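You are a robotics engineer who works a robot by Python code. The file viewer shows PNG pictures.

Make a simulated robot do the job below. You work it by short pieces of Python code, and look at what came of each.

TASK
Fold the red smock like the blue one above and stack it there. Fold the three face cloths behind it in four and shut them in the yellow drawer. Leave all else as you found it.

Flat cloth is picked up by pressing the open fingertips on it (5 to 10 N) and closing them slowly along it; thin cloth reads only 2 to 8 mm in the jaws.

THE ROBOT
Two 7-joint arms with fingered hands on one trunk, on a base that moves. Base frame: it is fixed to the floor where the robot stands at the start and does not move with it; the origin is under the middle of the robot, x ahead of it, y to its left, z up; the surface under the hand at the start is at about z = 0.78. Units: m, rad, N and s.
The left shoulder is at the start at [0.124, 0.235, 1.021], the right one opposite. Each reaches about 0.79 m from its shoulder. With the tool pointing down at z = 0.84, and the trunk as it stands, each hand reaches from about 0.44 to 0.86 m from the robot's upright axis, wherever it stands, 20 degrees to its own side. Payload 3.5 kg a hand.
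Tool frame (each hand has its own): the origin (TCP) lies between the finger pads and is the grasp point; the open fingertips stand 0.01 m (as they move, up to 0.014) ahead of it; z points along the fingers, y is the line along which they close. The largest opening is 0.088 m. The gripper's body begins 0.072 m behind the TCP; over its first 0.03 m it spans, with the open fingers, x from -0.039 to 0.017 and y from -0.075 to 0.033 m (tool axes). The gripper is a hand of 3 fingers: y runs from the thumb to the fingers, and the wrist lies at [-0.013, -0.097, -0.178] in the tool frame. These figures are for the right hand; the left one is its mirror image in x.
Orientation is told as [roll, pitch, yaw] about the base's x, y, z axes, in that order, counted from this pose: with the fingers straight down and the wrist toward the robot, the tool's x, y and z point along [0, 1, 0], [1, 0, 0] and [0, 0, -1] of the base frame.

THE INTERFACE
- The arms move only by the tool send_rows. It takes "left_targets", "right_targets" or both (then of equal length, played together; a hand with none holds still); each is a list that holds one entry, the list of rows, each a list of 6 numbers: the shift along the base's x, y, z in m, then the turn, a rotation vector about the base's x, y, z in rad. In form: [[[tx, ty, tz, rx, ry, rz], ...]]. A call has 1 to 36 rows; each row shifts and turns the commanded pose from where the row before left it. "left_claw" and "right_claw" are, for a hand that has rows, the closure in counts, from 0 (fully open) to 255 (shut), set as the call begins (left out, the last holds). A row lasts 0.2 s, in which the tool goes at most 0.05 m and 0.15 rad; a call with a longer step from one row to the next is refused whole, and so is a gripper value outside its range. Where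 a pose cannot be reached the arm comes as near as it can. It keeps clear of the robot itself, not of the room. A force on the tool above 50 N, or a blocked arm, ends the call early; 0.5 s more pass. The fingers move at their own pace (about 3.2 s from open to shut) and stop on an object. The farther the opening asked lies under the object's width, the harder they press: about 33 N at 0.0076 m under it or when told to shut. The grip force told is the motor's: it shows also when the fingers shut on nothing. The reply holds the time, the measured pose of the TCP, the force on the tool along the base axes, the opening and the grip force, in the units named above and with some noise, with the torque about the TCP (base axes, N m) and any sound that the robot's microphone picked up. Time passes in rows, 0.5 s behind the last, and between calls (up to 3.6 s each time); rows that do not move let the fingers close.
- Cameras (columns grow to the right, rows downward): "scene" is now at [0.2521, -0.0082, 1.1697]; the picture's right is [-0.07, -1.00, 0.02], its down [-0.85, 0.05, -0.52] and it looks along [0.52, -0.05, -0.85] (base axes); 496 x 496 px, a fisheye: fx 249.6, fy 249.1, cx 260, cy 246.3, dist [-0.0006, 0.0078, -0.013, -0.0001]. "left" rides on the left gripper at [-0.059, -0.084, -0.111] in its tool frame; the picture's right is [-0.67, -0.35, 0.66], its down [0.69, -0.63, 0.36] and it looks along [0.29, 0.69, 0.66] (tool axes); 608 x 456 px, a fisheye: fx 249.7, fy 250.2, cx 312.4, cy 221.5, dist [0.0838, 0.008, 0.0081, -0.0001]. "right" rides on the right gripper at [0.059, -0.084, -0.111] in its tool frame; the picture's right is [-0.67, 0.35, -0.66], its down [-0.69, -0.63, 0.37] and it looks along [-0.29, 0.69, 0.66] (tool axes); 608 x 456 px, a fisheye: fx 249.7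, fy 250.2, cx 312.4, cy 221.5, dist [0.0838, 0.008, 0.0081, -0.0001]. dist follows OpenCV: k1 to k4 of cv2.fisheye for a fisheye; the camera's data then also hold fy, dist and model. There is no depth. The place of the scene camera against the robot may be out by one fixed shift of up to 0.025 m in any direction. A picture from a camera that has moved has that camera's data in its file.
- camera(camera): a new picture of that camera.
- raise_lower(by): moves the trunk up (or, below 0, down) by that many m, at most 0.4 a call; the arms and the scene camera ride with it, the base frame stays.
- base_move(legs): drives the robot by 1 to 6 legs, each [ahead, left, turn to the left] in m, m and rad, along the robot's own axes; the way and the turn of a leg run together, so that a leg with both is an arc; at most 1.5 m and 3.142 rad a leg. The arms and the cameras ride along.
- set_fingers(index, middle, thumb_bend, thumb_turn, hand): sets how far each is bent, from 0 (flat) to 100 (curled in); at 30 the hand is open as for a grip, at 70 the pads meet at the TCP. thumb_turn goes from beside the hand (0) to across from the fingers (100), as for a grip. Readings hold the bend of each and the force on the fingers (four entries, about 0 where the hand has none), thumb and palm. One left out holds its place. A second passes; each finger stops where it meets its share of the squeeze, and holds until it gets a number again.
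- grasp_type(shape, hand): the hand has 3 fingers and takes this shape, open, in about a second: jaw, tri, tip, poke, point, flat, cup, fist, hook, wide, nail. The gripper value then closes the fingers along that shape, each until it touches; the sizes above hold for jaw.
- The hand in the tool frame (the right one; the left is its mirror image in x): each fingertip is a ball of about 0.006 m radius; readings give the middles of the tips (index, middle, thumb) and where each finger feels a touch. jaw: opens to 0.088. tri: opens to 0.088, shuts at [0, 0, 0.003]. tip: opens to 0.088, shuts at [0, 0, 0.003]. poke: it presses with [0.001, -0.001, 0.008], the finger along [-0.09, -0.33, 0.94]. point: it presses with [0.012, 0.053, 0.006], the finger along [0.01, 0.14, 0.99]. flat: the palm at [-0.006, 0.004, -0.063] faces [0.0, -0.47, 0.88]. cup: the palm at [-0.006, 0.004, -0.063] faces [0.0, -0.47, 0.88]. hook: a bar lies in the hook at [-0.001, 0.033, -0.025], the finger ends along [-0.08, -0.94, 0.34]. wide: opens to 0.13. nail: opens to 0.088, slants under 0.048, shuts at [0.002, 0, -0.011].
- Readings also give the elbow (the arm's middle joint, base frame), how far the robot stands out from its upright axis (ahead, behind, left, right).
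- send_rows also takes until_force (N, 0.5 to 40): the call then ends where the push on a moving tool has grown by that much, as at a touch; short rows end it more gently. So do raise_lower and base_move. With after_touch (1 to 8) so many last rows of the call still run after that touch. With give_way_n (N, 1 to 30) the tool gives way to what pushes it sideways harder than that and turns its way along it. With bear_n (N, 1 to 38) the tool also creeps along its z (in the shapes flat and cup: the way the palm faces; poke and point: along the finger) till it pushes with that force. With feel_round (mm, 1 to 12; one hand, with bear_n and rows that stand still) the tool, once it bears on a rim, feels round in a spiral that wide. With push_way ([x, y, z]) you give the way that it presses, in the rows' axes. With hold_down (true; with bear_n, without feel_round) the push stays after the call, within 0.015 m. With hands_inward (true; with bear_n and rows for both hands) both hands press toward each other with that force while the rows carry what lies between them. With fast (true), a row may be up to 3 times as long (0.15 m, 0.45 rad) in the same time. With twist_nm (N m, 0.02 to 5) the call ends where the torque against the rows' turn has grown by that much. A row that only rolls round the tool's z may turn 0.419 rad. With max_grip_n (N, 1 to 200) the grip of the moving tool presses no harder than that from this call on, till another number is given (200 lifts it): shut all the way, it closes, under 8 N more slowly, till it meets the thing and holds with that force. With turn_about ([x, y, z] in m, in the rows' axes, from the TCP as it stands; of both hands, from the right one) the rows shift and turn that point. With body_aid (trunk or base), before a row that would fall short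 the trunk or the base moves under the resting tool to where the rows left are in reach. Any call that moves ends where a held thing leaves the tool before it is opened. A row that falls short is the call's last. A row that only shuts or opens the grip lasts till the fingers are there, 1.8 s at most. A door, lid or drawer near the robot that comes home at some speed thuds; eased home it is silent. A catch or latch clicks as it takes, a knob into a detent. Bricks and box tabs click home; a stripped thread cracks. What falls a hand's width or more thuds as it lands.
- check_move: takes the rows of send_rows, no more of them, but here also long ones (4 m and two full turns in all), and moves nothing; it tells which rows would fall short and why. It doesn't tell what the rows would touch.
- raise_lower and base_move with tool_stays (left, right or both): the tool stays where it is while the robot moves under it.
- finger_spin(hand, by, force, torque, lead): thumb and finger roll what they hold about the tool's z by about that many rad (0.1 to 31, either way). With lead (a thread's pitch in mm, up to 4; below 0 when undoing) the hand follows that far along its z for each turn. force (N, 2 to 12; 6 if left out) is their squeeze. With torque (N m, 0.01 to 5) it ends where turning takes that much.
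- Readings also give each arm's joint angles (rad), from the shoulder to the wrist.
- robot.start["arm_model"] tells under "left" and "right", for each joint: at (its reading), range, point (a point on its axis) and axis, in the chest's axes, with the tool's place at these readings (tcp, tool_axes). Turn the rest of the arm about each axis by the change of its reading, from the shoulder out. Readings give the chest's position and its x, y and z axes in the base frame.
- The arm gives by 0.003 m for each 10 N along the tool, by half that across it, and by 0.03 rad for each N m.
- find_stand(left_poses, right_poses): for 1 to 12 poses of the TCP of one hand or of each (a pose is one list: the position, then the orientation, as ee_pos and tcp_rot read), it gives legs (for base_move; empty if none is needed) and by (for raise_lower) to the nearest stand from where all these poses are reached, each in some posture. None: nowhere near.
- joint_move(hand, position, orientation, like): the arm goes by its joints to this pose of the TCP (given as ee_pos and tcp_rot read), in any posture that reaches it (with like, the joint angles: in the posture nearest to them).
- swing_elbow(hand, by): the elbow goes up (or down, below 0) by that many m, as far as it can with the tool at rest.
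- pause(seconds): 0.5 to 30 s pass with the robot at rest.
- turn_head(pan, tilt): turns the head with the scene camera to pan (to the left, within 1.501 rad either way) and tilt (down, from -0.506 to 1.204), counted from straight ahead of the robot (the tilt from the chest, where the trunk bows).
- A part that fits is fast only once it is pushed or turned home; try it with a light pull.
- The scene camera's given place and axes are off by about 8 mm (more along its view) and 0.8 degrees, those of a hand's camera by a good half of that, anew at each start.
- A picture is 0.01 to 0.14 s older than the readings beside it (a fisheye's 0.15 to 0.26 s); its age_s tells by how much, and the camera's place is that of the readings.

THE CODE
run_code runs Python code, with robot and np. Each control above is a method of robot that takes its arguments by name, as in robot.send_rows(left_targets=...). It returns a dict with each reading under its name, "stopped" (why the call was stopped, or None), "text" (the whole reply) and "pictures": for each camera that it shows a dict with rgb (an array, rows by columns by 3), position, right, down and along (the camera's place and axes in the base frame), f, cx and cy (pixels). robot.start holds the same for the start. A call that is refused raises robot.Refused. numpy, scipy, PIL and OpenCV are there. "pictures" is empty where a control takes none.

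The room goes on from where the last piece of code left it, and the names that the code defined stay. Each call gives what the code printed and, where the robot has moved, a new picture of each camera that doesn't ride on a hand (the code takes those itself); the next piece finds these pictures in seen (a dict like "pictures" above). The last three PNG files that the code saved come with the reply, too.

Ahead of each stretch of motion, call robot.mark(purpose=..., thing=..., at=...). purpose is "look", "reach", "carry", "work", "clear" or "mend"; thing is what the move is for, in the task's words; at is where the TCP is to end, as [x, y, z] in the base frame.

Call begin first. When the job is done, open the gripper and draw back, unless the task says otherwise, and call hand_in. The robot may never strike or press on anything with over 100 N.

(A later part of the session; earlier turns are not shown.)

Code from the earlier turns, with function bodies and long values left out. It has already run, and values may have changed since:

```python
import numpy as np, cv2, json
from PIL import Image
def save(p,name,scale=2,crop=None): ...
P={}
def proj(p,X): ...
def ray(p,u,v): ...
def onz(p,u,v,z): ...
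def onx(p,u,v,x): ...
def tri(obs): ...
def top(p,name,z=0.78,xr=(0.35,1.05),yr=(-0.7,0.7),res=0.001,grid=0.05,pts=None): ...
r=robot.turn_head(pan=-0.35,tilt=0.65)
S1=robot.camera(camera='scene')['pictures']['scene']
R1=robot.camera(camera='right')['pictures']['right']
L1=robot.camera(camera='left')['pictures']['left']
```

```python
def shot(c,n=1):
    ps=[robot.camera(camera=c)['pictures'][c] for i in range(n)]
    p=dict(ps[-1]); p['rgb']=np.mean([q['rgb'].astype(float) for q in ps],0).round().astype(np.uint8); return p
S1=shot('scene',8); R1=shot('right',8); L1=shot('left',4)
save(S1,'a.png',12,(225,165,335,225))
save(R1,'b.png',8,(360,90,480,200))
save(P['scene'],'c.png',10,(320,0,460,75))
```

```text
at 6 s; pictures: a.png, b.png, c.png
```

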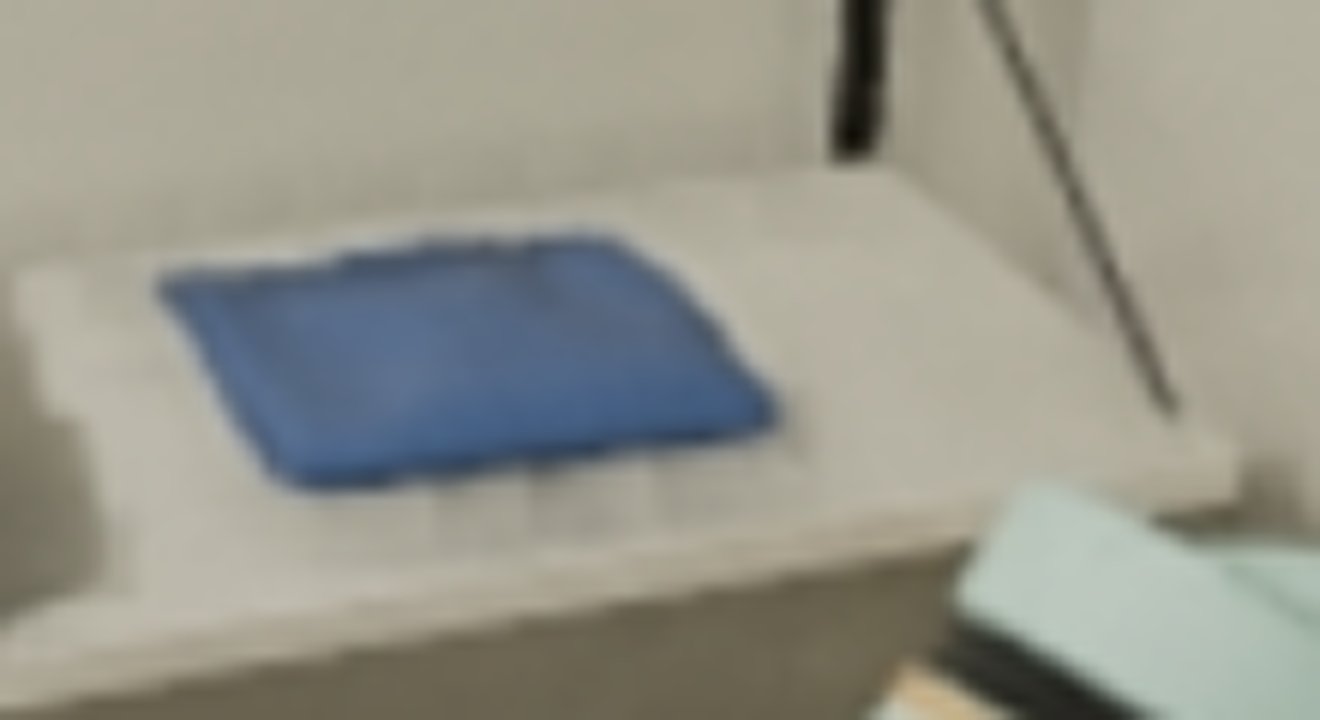

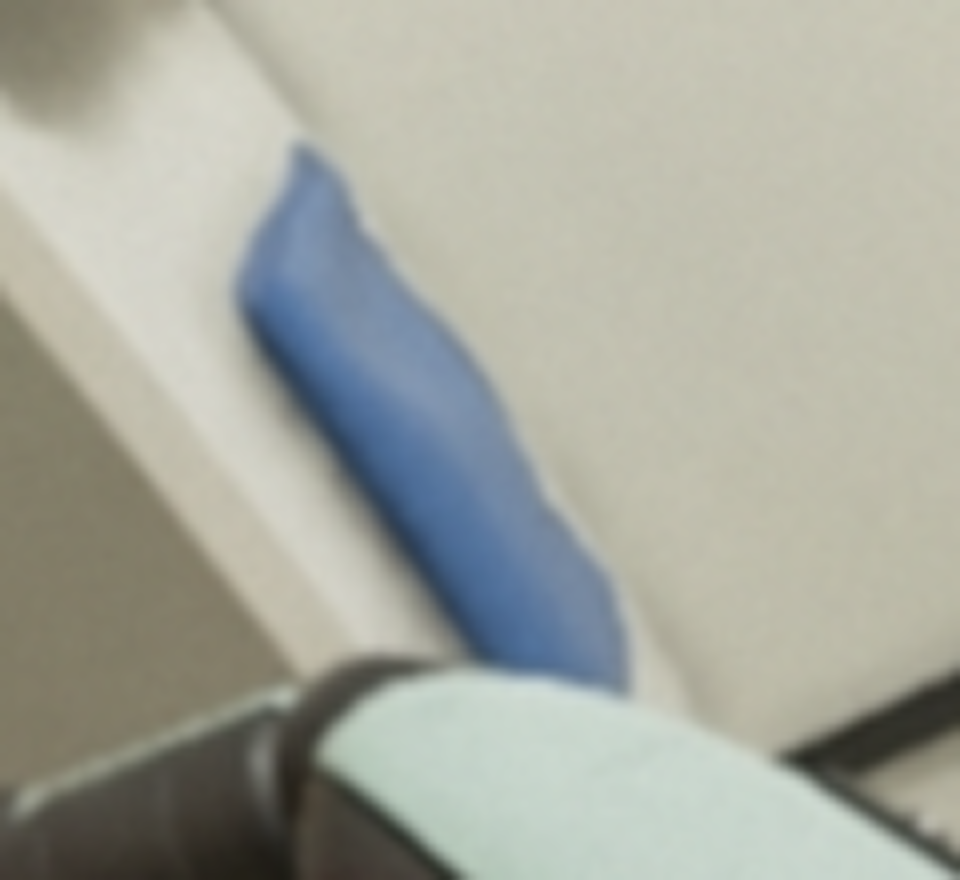

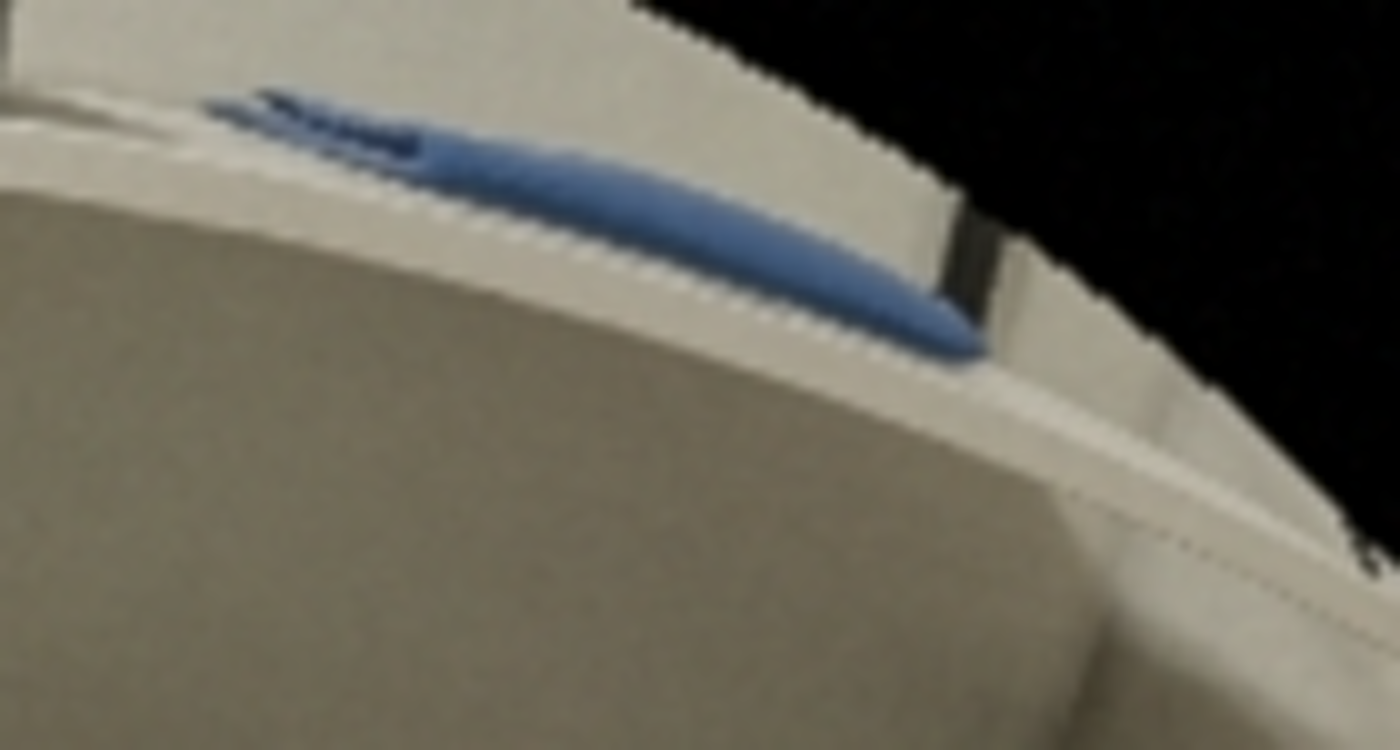

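```python
def a_(u,v): return (S1,225+(u+.5)/12-.5,165+(v+.5)/12-.5)
def b_(u,v): return (R1,360+(u+.5)/8-.5,90+(v+.5)/8-.5)
def c_(u,v): return (P['scene'],320+(u+.5)/10-.5,(v+.5)/10-.5)
print('FL',tri([a_(275,475),b_(238,295),c_(430,165)]))
print('BL',tri([a_(158,285),b_(300,142),c_(255,95)]))
print('FR',tri([a_(780,415),c_(985,350)]))
print('bracket foot',tri([a_(855,158),b_(790,770)]))
print('shelf FL corner',tri([(S1,235/2.5,608/2.5),(P['scene'],263/2.5,80/2.5)]))
print('tray FL bottom',tri([(S1,283/2.5,597/2.5),(P['scene'],338/2.5,50/2.5),(L1,530/2,305/2)]))
print('tray FR bottom',tri([(S1,546/2.5,546/2.5),(P['scene'],798/2.5,24/2.5),(R1,690/2,166/2)]))
top(S1,'a.png',z=1.09,xr=(0.7,1.25),yr=(-0.8,0.45),res=0.001)
top(S1,'b.png',z=0.78,xr=(0.35,1.2),yr=(-0.85,0.55),res=0.001)
top(L1,'c.png',z=0.78,xr=(0.35,1.2),yr=(-0.85,0.55),res=0.001)
```

```text
FL (array([ 0.89026407, -0.28911384,  1.14259621]), [0.011077845336029362, 0.01004334874928999, 0.005752984974746959])
BL (array([ 1.03351735, -0.29324706,  1.14676885]), [0.012781974628461482, 0.010689033883381771, 0.008255680969550146])
FR (array([ 0.87397075, -0.44744582,  1.14825393]), [0.0036927903063103747, 0.0036927903063101422])
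bracket foot (array([ 1.06938393, -0.57579228,  1.14950001]), [0.003931183453653488, 0.003931183453653521])
shelf FL corner (array([0.86241595, 0.302957  , 1.13764338]), [0.0005111074671629486, 0.0005111074671629787])
tray FL bottom (array([0.8384924 , 0.21268908, 1.14510243]), [0.006781489882179216, 0.0020025699974728427, 0.007807788722389814])
tray FR bottom (array([ 0.8496368 , -0.17185892,  1.1366503 ]), [0.013371223581685635, 0.005642922880380025, 0.011611174561931384])
at 6 s; pictures: a.png, b.png, c.png
```

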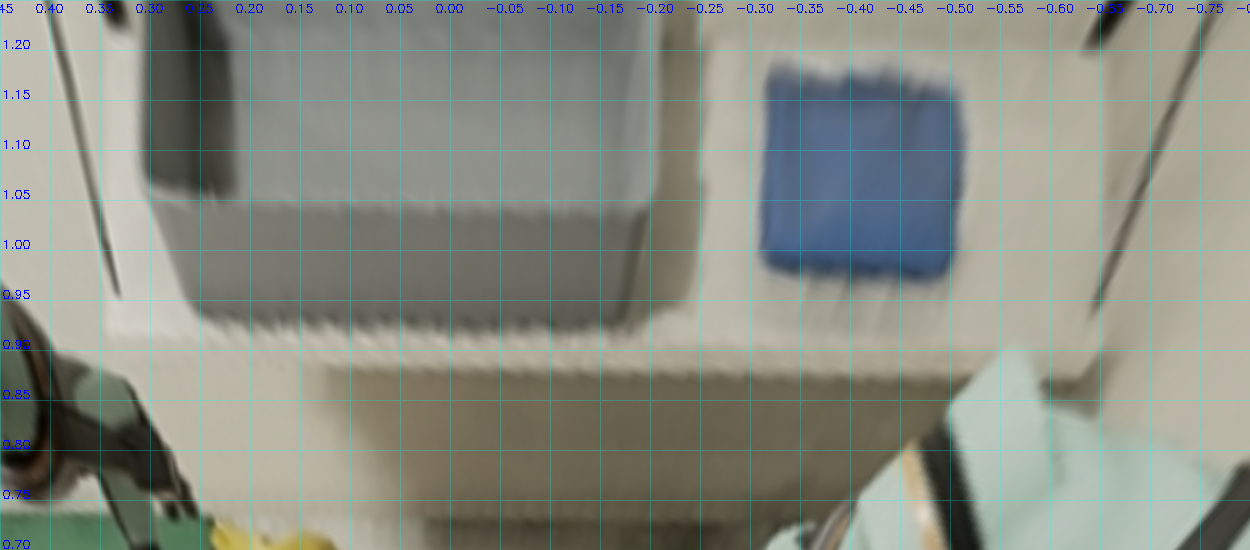

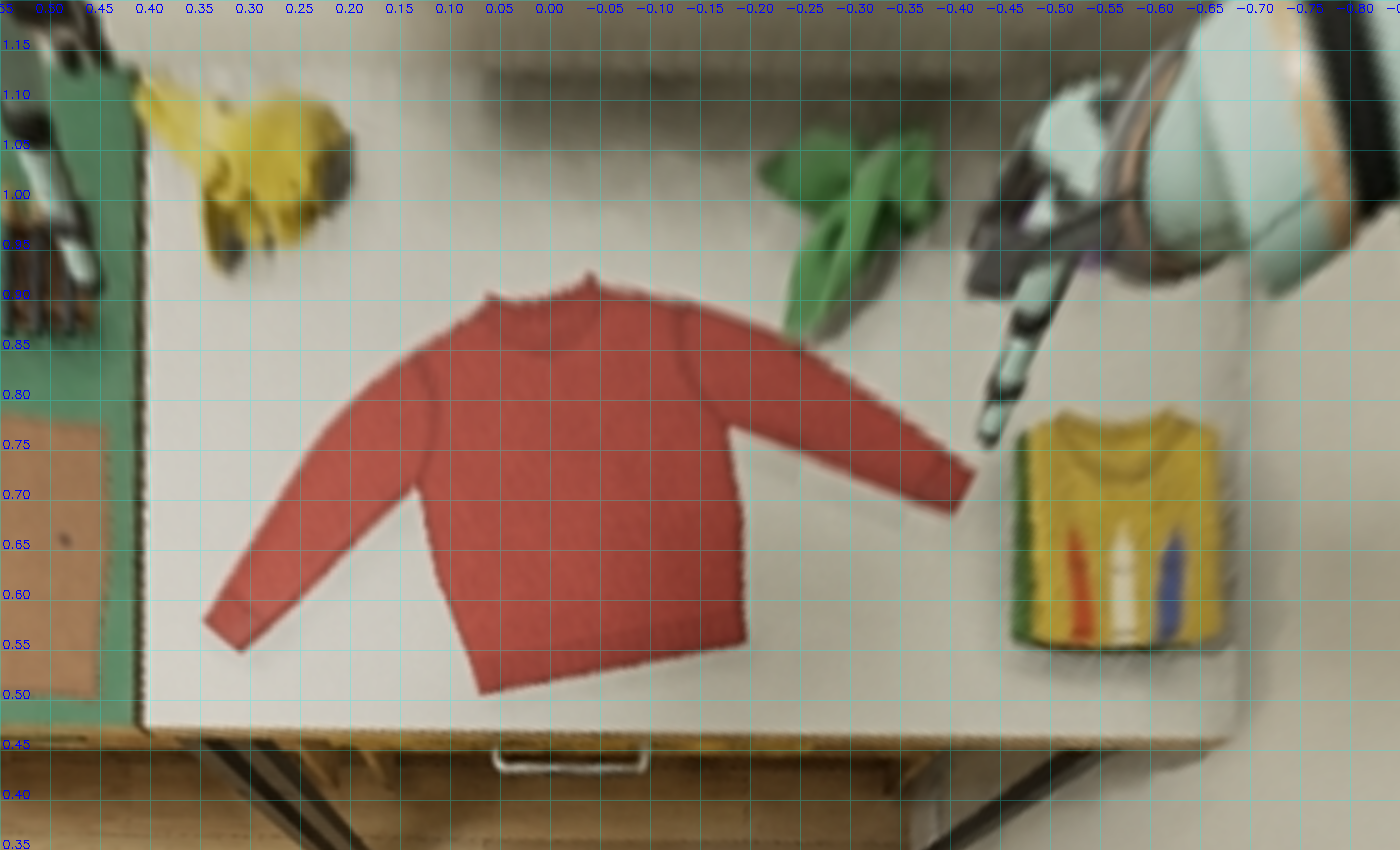

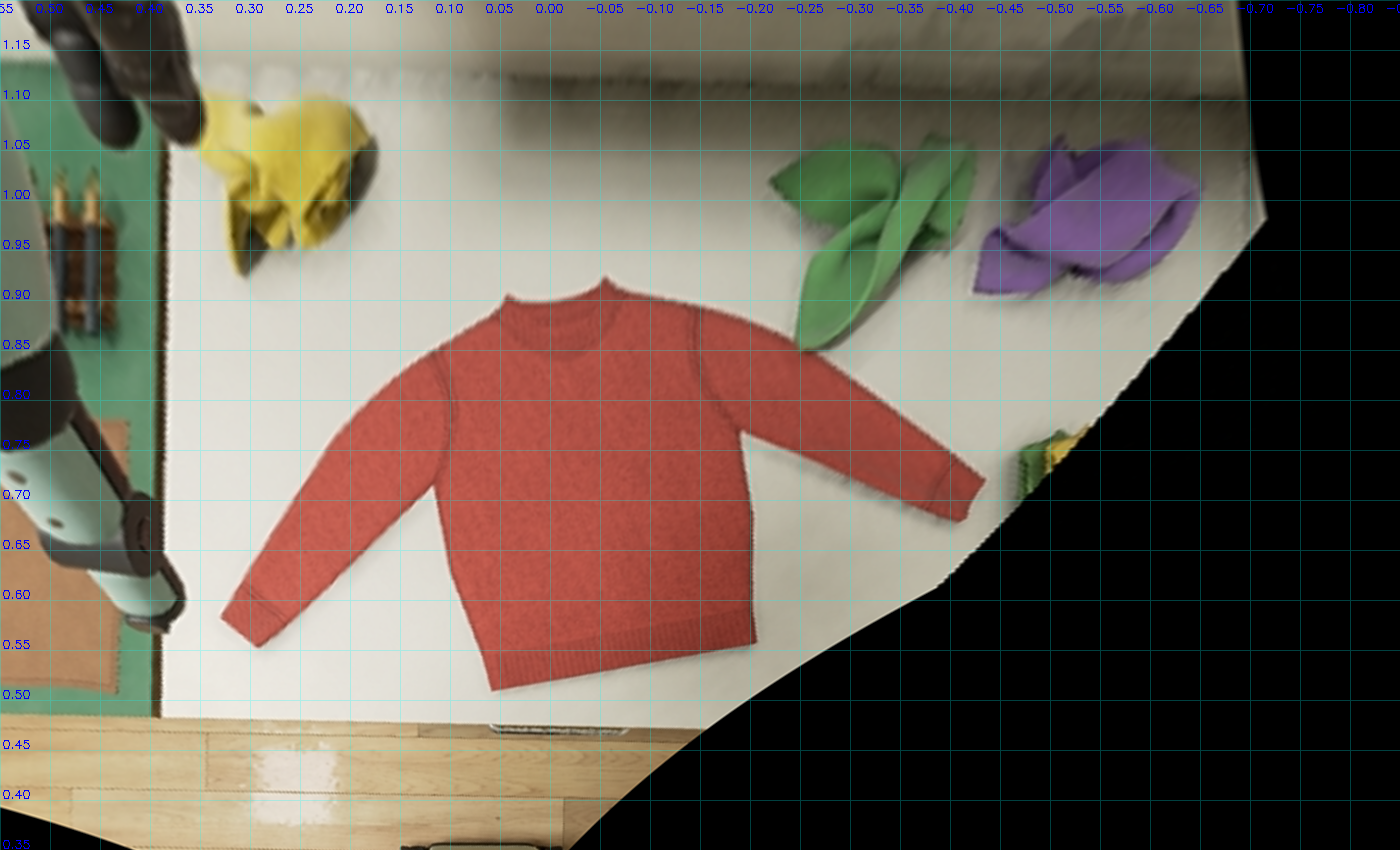

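```python
from scipy.spatial.transform import Rotation as Rot, Slerp
R0=np.array([[0,1,0],[1,0,0],[0,0,-1]],float).T
def RM(rpy): return Rot.from_euler('xyz',rpy).as_matrix()@R0
def RPY(M): return Rot.from_matrix(M@R0.T).as_euler('xyz')
ST={'r':r}
def upd(r):
    ST['r']=r; return r
def pose(h):
    r=ST['r']; return np.array(r[h+'_ee_pos'],float),np.array(r[h+'_tcp_rot'],float)
def brief(r=None,hs=('left','right')):
    r=r or ST['r']
    print('t',r['time'],'stopped',r['stopped'],'base',r['robot x, y, heading'],'trunk',r['trunk travel left (down, up)'])
    for h in hs:
        print(' ',h,r[h+'_ee_pos'],r[h+'_tcp_rot'],'F',r[h+'_ft_force'],'w',r[h+'_width'],'g',r[h+'_grip_force'],'ff',r[h+'_finger forces'],'elb',r[h+'_elbow'],'q',r[h+'_joint angles'])
    known=set(k for k in r.keys())
    for l in r['text'].split('\n'):
        if l.split(':')[0] not in known or l.split(':')[0] not in robot.start: print('  >',l)
AM=robot.start['arm_model']
def fk(h,q):
    m=AM[h]; T=np.eye(4); pts=[]; axs=[]
    for i in range(7):
        a=np.array(m['axis'][i]);a/=np.linalg.norm(a);p=np.array(m['point'][i])
        pts.append(T[:3,:3]@p+T[:3,3]); axs.append(T[:3,:3]@a)
        Rr=Rot.from_rotvec(a*(q[i]-m['at'][i])).as_matrix()
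        A=np.eye(4);A[:3,:3]=Rr;A[:3,3]=p-Rr@p;T=T@A
    tcp=T[:3,:3]@np.array(m['tcp'])+T[:3,3]; M=T[:3,:3]@np.array(m['tool_axes']).T
    return tcp,M,np.array(pts),np.array(axs)
def chest(r=None):
    r=r or ST['r']; return np.array(r['chest position']),np.array(r['chest axes']).T
for h in('left','right'):
    t,M,pts,_=fk(h,r[h+'_joint angles']);c,C=chest()
    print(h,c+C@t,RPY(C@M),'\n',np.round(c+pts@C.T,3))
# base front
print(onz(P['scene'],250,391,0.0),onz(P['scene'],250,391,0.2),onz(P['scene'],250,413,0.5),onz(P['scene'],250,413,0.6))
print(tri([(L1,1062/2,775/2),(S1,535/2.5,1168/2.5)]))
print('handle',tri([(P['scene'],545/2.5,696/2.5),(S1,497/2.5,971/2.5),(P['left'],1085/2,532/2),(L1,1050/2,603/2)]))
print('handle',tri([(P['scene'],737/2.5,690/2.5),(S1,604/2.5,945/2.5),(P['right'],160/2,428/2),(R1,193/2,566/2)]))
print(robot.find_stand(left_poses=[[0.80,-0.17,1.31,0,0,-0.5]])['text'])
```

```text
left [0.52962026 0.17363967 1.21061954] [-0.0019995  -0.00441468  0.00016964] 
 [[0.009 0.173 1.377]
 [0.027 0.236 1.389]
 [0.093 0.298 1.383]
 [0.267 0.421 1.371]
 [0.337 0.356 1.375]
 [0.432 0.187 1.388]
 [0.465 0.187 1.344]]
right [ 0.50471539 -0.25452242  1.15707308] [-0.00033783 -0.00468801  0.00036686] 
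 [[ 0.009 -0.173  1.377]
 [ 0.027 -0.237  1.388]
 [ 0.076 -0.313  1.387]
 [ 0.214 -0.475  1.381]
 [ 0.291 -0.42   1.365]
 [ 0.407 -0.267  1.334]
 [ 0.44  -0.267  1.291]]
[0.21709436 0.01353283 0.        ] [0.22307977 0.00981686 0.2       ] [0.17263762 0.00789661 0.5       ] [0.18450299 0.00549306 0.6       ]
(array([0.21681455, 0.18179424, 0.04881823]), [0.0003757884906691194, 0.00037578849066926667])
handle (array([0.47177273, 0.05365646, 0.69647576]), [0.004395444292339621, 0.00796292334742098, 0.0053530906276312, 0.0062054018181875725])
handle (array([ 0.47203917, -0.10570752,  0.6820966 ]), [0.0034749792063448557, 0.003342624460060685, 0.0031889055699479657, 0.0008493670573154231])
legs: [[0.225, -0.15, 0.0], [0.0, 0.0, -0.262]]
by: 0.0
at 6 s; pictures: scene
```

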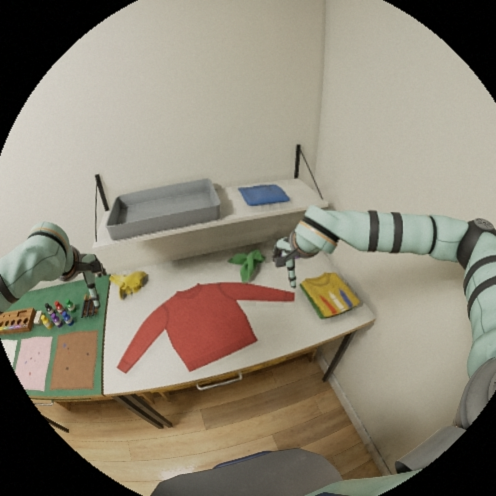

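```python
def path_rows(p0,r0,wps,step=0.035,rstep=0.11,n=None,smooth=True,ease=True):
    """wps: list of (pos,rpy or None). returns dense poses along a rounded polyline"""
    Ps=[np.array(p0,float)];Ms=[RM(r0)]
    for p,rp in wps:
        Ps.append(np.array(p,float));Ms.append(Ms[-1] if rp is None else RM(rp))
    Rs=Rot.from_matrix(np.array(Ms))
    L=[0]
    for i in range(1,len(Ps)):
        L.append(L[-1]+max(np.linalg.norm(Ps[i]-Ps[i-1])/step,(Rs[i]*Rs[i-1].inv()).magnitude()/rstep,1e-3))
    L=np.array(L); 
    if n is None: n=int(np.ceil(L[-1]))+(1 if ease else 0)
    u=np.linspace(0,1,n+1)
    if ease and n>=4:
        w=np.ones(n);w[0]=w[-1]=0.5;u=np.r_[0,np.cumsum(w)]/w.sum()
    s=np.clip(u*L[-1],0,L[-1])
    Ps=np.array(Ps)
    X=np.stack([np.interp(s,L,Ps[:,k]) for k in range(3)],1)
    Q=Slerp(L,Rs)(s)
    if smooth and n>=4:
        X2=X.copy();X2[1:-1]=0.25*X[:-2]+0.5*X[1:-1]+0.25*X[2:];X=X2
    return [list(map(float,np.r_[X[i+1]-X[i],(Q[i+1]*Q[i].inv()).as_rotvec()])) for i in range(n)]
CMD={}
def cur(h):
    return CMD[h] if h in CMD else pose(h)
def plan(left=None,right=None,step=0.035,rstep=0.11,n=None,**kw):
    d={h:w for h,w in(('left',left),('right',right)) if w is not None}
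    if n is None: n=max(len(path_rows(*cur(h),w,step,rstep,**kw)) for h,w in d.items())
    return {h+'_targets':[path_rows(*cur(h),w,step,rstep,n=n,**kw)] for h,w in d.items()}
def chk(**kw):
    t=robot.check_move(**plan(**kw))['text'];print(t);return t
def go(left=None,right=None,step=0.035,rstep=0.11,n=None,smooth=True,ease=True,quiet=False,hold=0,**kw):
    a=plan(left,right,step,rstep,n,smooth=smooth,ease=ease)
    for k in a: a[k][0]+= [[0.0]*6]*hold
    r=upd(robot.send_rows(**a,**kw))
    if not quiet: brief(r,[k.split('_')[0] for k in a])
    return r
robot.mark(purpose="look",thing="blue smock on the shelf",at=[0.76,-0.45,1.29])
r=upd(robot.base_move(legs=[[0.10,-0.04,0.0]]));brief()
chk(right=[([0.76,-0.45,1.29],[0,0,-0.35])])
```

```text
t 7.6 stopped None base [0.1014, -0.0394, -0.006] trunk [-0.451, 0.003]
  left [0.6398, 0.1315, 1.2065] [0.0, 0.005, 0.0] F [-0.3, 1.5, -2.3] w 0.0876 g 0.1 ff [0.0, 0.0, 0.0, 0.1, 0.0, 0.1] elb [0.369, 0.382, 1.372] q [1.222, 0.984, -1.068, 1.815, 1.412, -1.58, 1.581]
  right [0.6144, -0.2957, 1.1516] [0.002, 0.005, 0.0] F [-0.1, 1.9, 0.4] w 0.0876 g 0.1 ff [0.1, 0.0, 0.0, 0.0, 0.0, 0.0] elb [0.317, -0.514, 1.382] q [1.133, 1.23, -1.218, 1.918, -2.564, 1.251, -2.365]
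every row is in reach
right fingertips at the last pose, as now bent (base frame): [[0.802, -0.46, 1.292], [0.798, -0.474, 1.291], [0.707, -0.431, 1.293]]
at 8 s; pictures: scene
```

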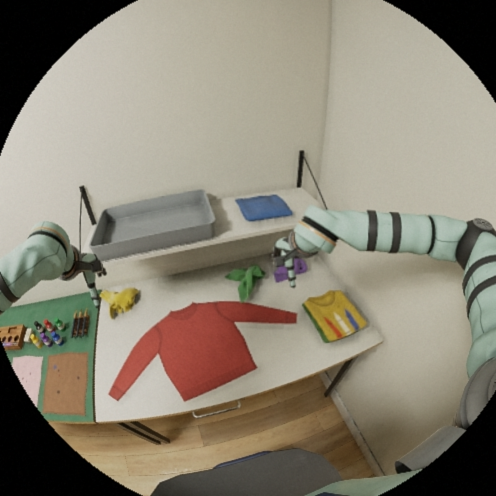

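```python
S2=shot('scene',6)
go(right=[([0.77,-0.45,1.29],[0,0,-0.35])])
R2=shot('right',12)
save(R2,'right.png',2)
top(R2,'a.png',z=1.15,xr=(0.80,1.12),yr=(-0.58,-0.18),res=0.0004)
```

```text
t 9.9 stopped None base [0.1009, -0.0392, -0.006] trunk [-0.451, 0.003]
  right [0.7656, -0.4483, 1.2921] [0.002, 0.0, -0.347] F [0.8, 1.6, -0.5] w 0.0876 g 0.0 ff [0.1, 0.0, 0.0, 0.0, 0.1, 0.0] elb [0.381, -0.44, 1.434] q [1.484, 0.986, -1.218, 0.822, -2.22, 1.337, -2.971]
  > right joints allow a turn about the tool's z of: [0.698, 0.0]
at 10 s; pictures: scene, right.png, a.png
```

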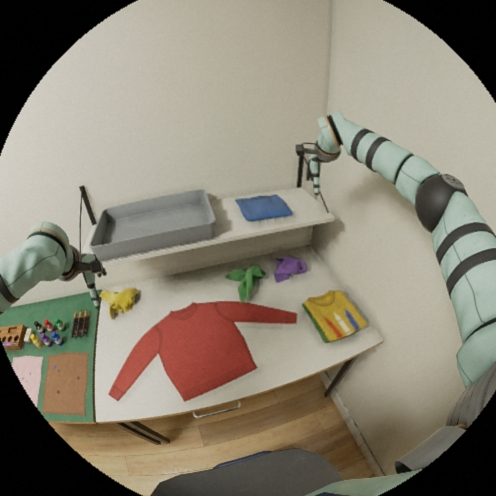

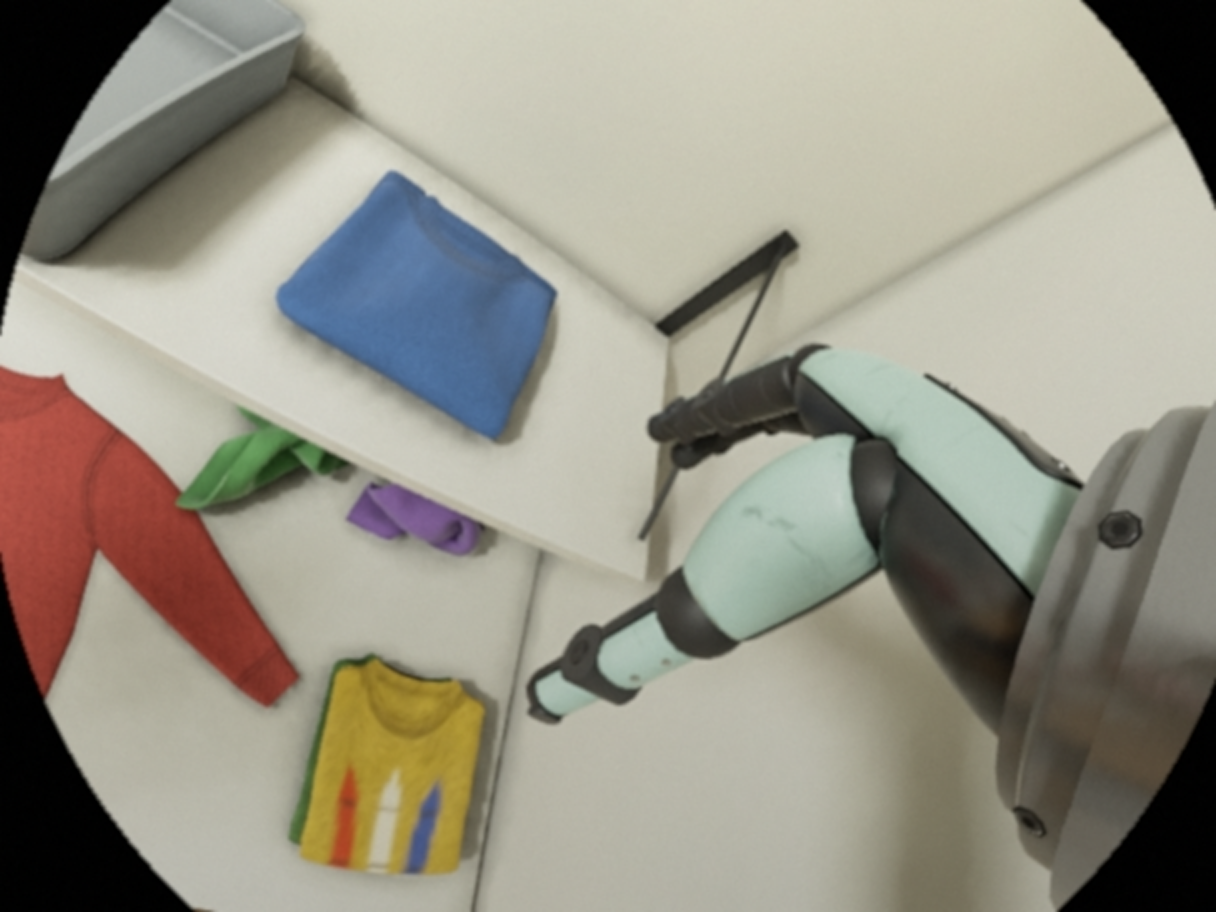

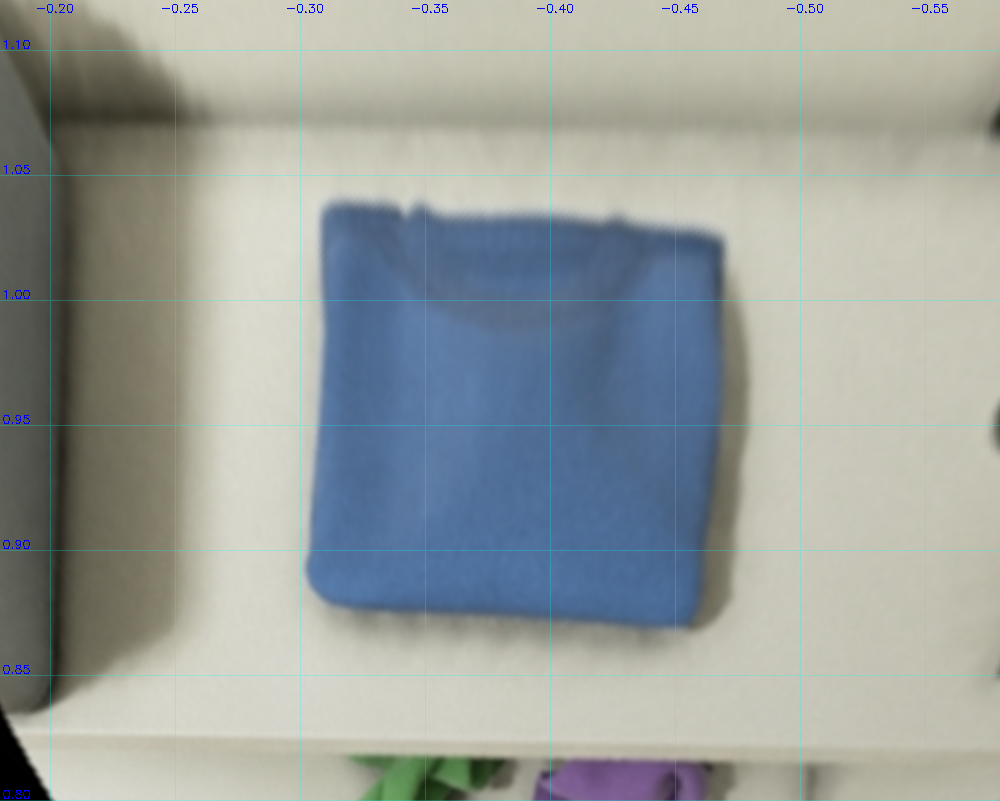

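```python
def enh(im,lo=1,hi=99,mask=None):
    g=im.astype(float).mean(2)
    m=np.ones(g.shape,bool) if mask is None else mask
    a,b=np.percentile(g[m],[lo,hi]);return np.clip((g-a)/(b-a)*255,0,255).astype(np.uint8)
R2=shot('right',40)
A=top(R2,None,z=1.145,xr=(0.85,1.07),yr=(-0.50,-0.28),res=0.0003,grid=0)
m=(A[...,2].astype(int)-A[...,0]>25); m=cv2.erode(m.astype(np.uint8),np.ones((15,15)))>0
Ae=enh(A,mask=m)
B=top(L1,None,z=0.785,xr=(0.73,0.95),yr=(-0.12,0.10),res=0.0003,grid=0)
m=(B[...,0].astype(int)-B[...,2]>45); m=cv2.erode(m.astype(np.uint8),np.ones((15,15)))>0
Be=enh(B,mask=m)
Image.fromarray(np.hstack([Ae,Be])).save('a.png')
def r2(u,v): return (R2,u/2-.25,v/2-.25)
print('FL',tri([a_(275,475),b_(238,295),r2(278,298)]))
print('BL',tri([a_(158,285),b_(300,142),r2(392,172)]))
print('FR',tri([a_(780,415),r2(497,438)]))
print('BR',tri([a_(620,238),r2(557,293)]))
print('foot',tri([a_(855,158),b_(790,770),r2(663,330)]))
print('rod',tri([a_(1175,415),r2(642,539)]))
print('corner',tri([a_(1240,450),r2(646,575)]))
save(R2,'b.png',6,(120,70,300,235))
```

```text
FL (array([ 0.90771195, -0.29464903,  1.130494  ]), [0.012366038125755454, 0.004204475747845297, 0.008459163280059643])
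BL (array([ 1.07618793, -0.30110039,  1.12723335]), [0.01023375932279013, 0.0038891695407205574, 0.007954543711396273])
FR (array([ 0.87623255, -0.4522492 ,  1.14775546]), [0.006716820883275224, 0.006716820883275303])
BR (array([ 1.04686564, -0.47007186,  1.13597476]), [0.00761554475917115, 0.007615544759171476])
foot (array([ 1.0737951 , -0.58194882,  1.14825911]), [0.007188669047865867, 0.0009546507222926564, 0.0064039551565571355])
rod (array([ 0.85590826, -0.58862595,  1.13945286]), [0.0031314026162108577, 0.003131402616210984])
corner (array([ 0.83063685, -0.59856586,  1.13699271]), [0.002584299002375927, 0.002584299002376074])
at 10 s; pictures: a.png, b.png
```

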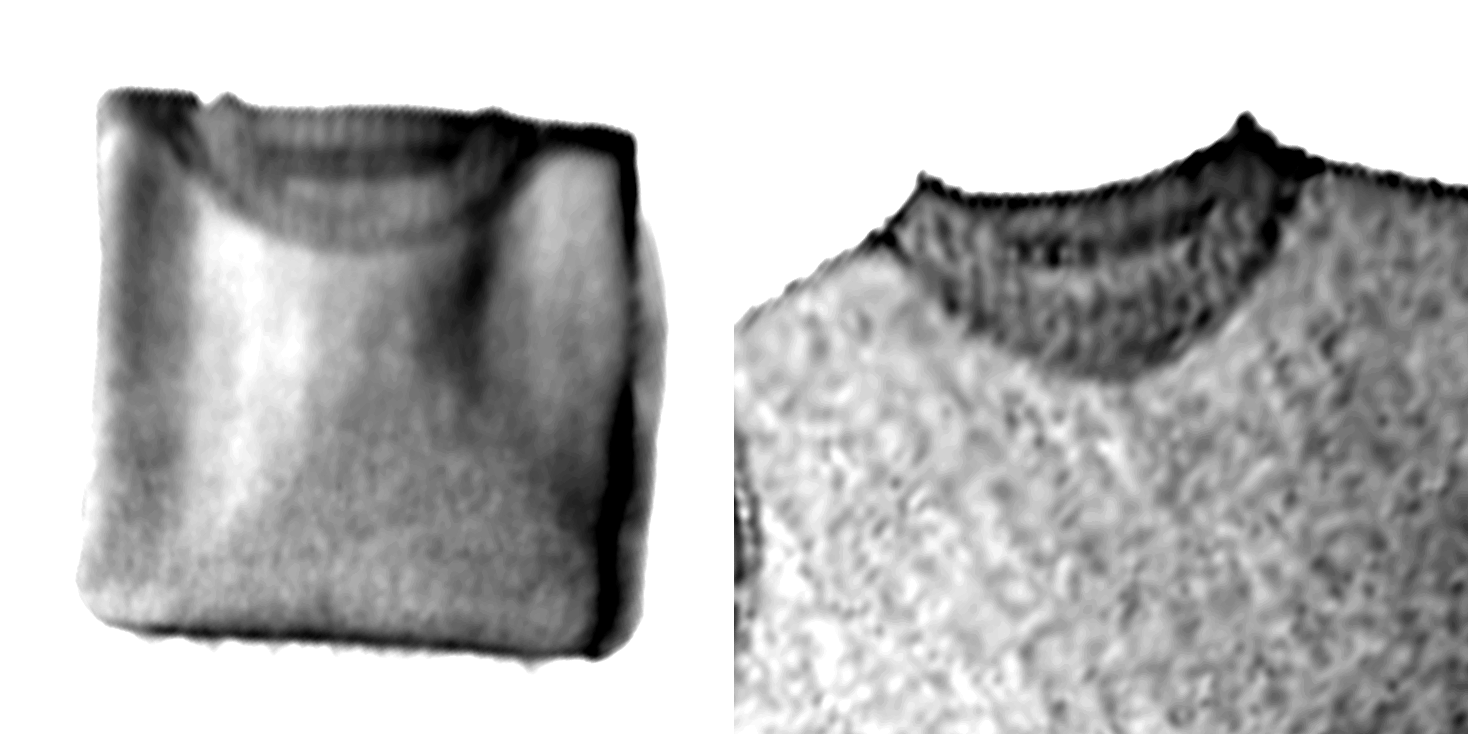

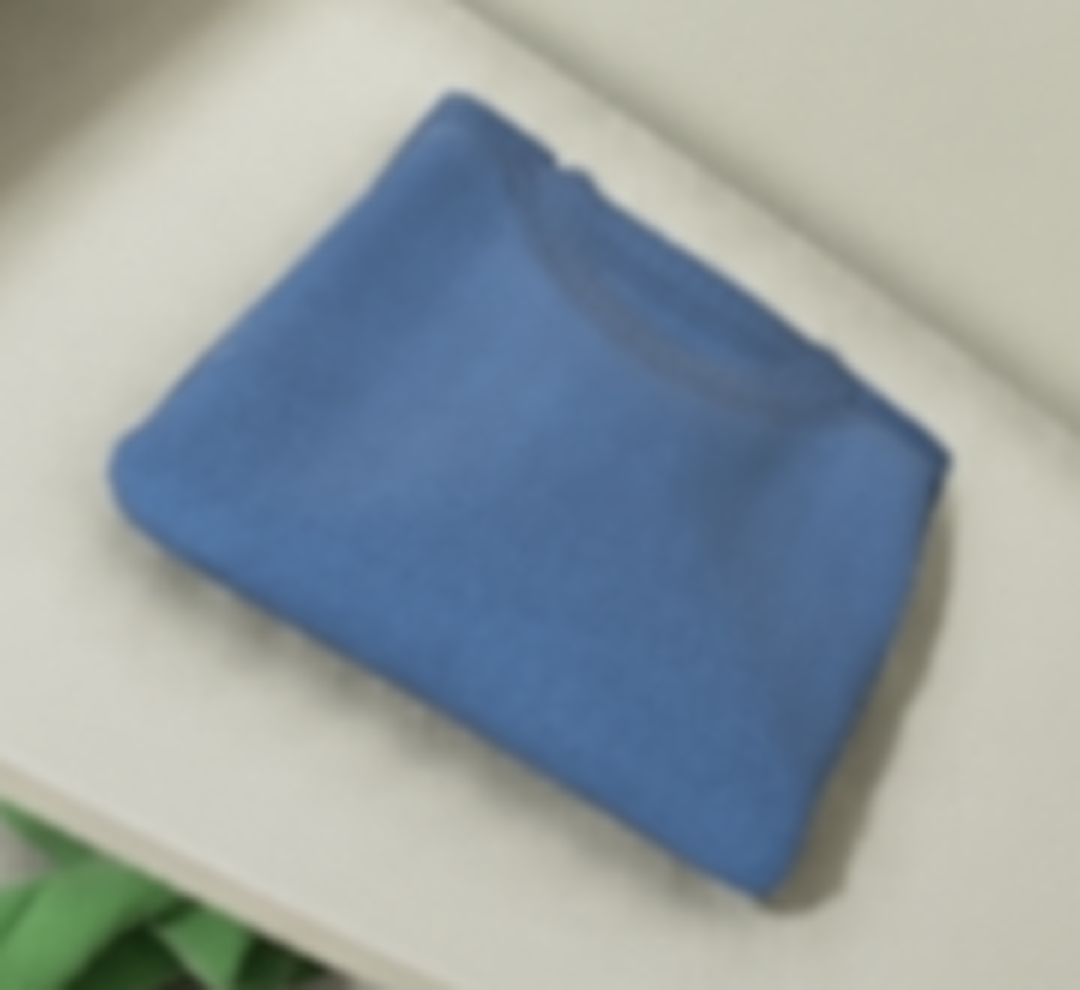

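```python
from scipy.optimize import least_squares
from scipy.spatial import cKDTree
from scipy import ndimage as ndi
def rays(p,uv):
    a=(uv[:,0]-p['cx'])/p['f']; b=(uv[:,1]-p['cy'])/p['fy']; thd=np.hypot(a,b); k=p['dist']; th=thd.copy()
    for i in range(12):
        th-=(th*(1+k[0]*th**2+k[1]*th**4+k[2]*th**6+k[3]*th**8)-thd)/(1+3*k[0]*th**2+5*k[1]*th**4+7*k[2]*th**6+9*k[3]*th**8)
    s=np.sin(th)/np.maximum(thd,1e-9)
    return np.stack([a*s,b*s,np.cos(th)],1)
def camM(p): 
    M=np.stack([p['right'],p['down'],p['along']],1);U,_,Vt=np.linalg.svd(M);return U@Vt
def corr(p,x):
    q=dict(p);M=camM(p);q['position']=p['position']+M@x[:3];M2=M@Rot.from_rotvec(x[3:6]).as_matrix()
    q['right'],q['down'],q['along']=M2.T;return q
def redcont(p):
    im=p['rgb'].astype(np.float32);U=4
    im=cv2.resize(im,None,fx=U,fy=U,interpolation=cv2.INTER_CUBIC)
    d=im[...,0]-im[...,1]
    m=((d>45)&(np.abs(im[...,1]-im[...,2])<22)).astype(np.uint8)
    n,lab,st,_=cv2.connectedComponentsWithStats(m);m=(lab==1+np.argmax(st[1:,4])).astype(np.uint8)
    m=ndi.binary_fill_holes(m).astype(np.uint8)
    c=max(cv2.findContours(m,cv2.RETR_EXTERNAL,cv2.CHAIN_APPROX_NONE)[0],key=len)[:,0,:].astype(float)
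    c=ndi.gaussian_filter1d(c,3,axis=0,mode='wrap');t=np.roll(c,-3,0)-np.roll(c,3,0);t/=np.linalg.norm(t,axis=1)[:,None]
    nrm=np.stack([-t[:,1],t[:,0]],1)
    if ndi.map_coordinates(m.astype(float),(c+5*nrm)[:,::-1].T,order=1).mean()>0.5: nrm=-nrm
    g=im[...,1];ss=np.arange(-12,12.1,1.0);out=[]
    for ci,ni in zip(c[::4],nrm[::4]):
        pr=ndi.map_coordinates(g,(ci+ss[:,None]*ni)[:,::-1].T,order=1)
        o=im[int(np.clip(ci[1]+12*ni[1],0,im.shape[0]-1)),int(np.clip(ci[0]+12*ni[0],0,im.shape[1]-1))]
        if o.min()<130 or o.max()-o.min()>30 or o[1]>o[0]+2: continue
        h=(pr[:3].mean()+pr[-3:].mean())/2;i=np.where((pr[:-1]<h)&(pr[1:]>=h))[0]
        if len(i)!=1: continue
        i=i[0];s=ss[i]+(h-pr[i])/(pr[i+1]-pr[i]);out.append((ci+s*ni+.5)/U-.5)
    return np.array(out)
views=[('left',L1),('scene',P['scene']),('left',P['left']),('right',P['right']),('scene',S1),('right',R1),('scene',S2),('right',R2)]
CS=[redcont(p) for c,p in views];print([len(c) for c in CS])
DS=[rays(p,c) for (n,p),c in zip(views,CS)]
ix={'scene':0,'left':6,'right':12}
def bp(i,x):
    n,p=views[i];q=corr(p,x[ix[n]:ix[n]+6]);d=DS[i]@camM(q).T
    return (q['position']+d*((x[18]-q['position'][2])/d[:,2])[:,None])[:,:2]
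def res(x):
    A=bp(0,x);t=np.roll(A,-2,0)-np.roll(A,2,0);t/=np.linalg.norm(t,axis=1)[:,None];N=np.stack([-t[:,1],t[:,0]],1);T=cKDTree(A);o=[]
    for i in range(1,len(views)):
        B=bp(i,x);d,j=T.query(B);o.append(((B-A[j])*N[j]).sum(1)/0.0015*np.sqrt(40/len(B)))
    pri=np.r_[x[0:3]/0.012,x[3:6]/0.012,x[6:9]/0.004,x[9:12]/0.007,x[12:15]/0.004,x[15:18]/0.007,(x[18]-0.783)/0.005]
    return np.r_[np.concatenate(o),pri]
x0=np.zeros(19);x0[18]=0.783
sol=least_squares(res,x0,loss='soft_l1',x_scale=0.01);XC=sol.x;print(np.round(XC,4))
A=bp(0,XC);T=cKDTree(A)
for i in range(1,len(views)): print(views[i][0],np.median(T.query(bp(i,x0))[0]).round(4),np.median(T.query(bp(i,XC))[0]).round(4))
def cal(c,p): return corr(p,XC[ix[c]:ix[c]+6])
im=np.full((600,1000,3),255,np.uint8)
for i in range(len(views)):
    for q in bp(i,XC): cv2.circle(im,(int((0.45-q[1])*1000),int((1.0-q[0])*1000)),1,{'scene':(255,0,0),'left':(0,160,0),'right':(0,0,255)}[views[i][0]],-1)
Image.fromarray(im).save('a.png')
top(cal('left',L1),'b.png',z=XC[18],xr=(0.42,1.15),yr=(-0.7,0.45),res=0.0008)
```

```text
[804, 608, 493, 338, 448, 794, 443, 249]
[ 0.0065 -0.002   0.0141 -0.0043  0.0106  0.002  -0.0028 -0.0059 -0.0022
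 -0.0064  0.0155 -0.0008  0.002   0.0042 -0.0026  0.002  -0.0035  0.0034
  0.7878]
scene 0.015 0.0012
left 0.0049 0.0011
right 0.0106 0.0011
scene 0.0138 0.0013
right 0.005 0.0011
scene 0.0142 0.0011
right 0.0032 0.0011
at 10 s; pictures: a.png, b.png
```

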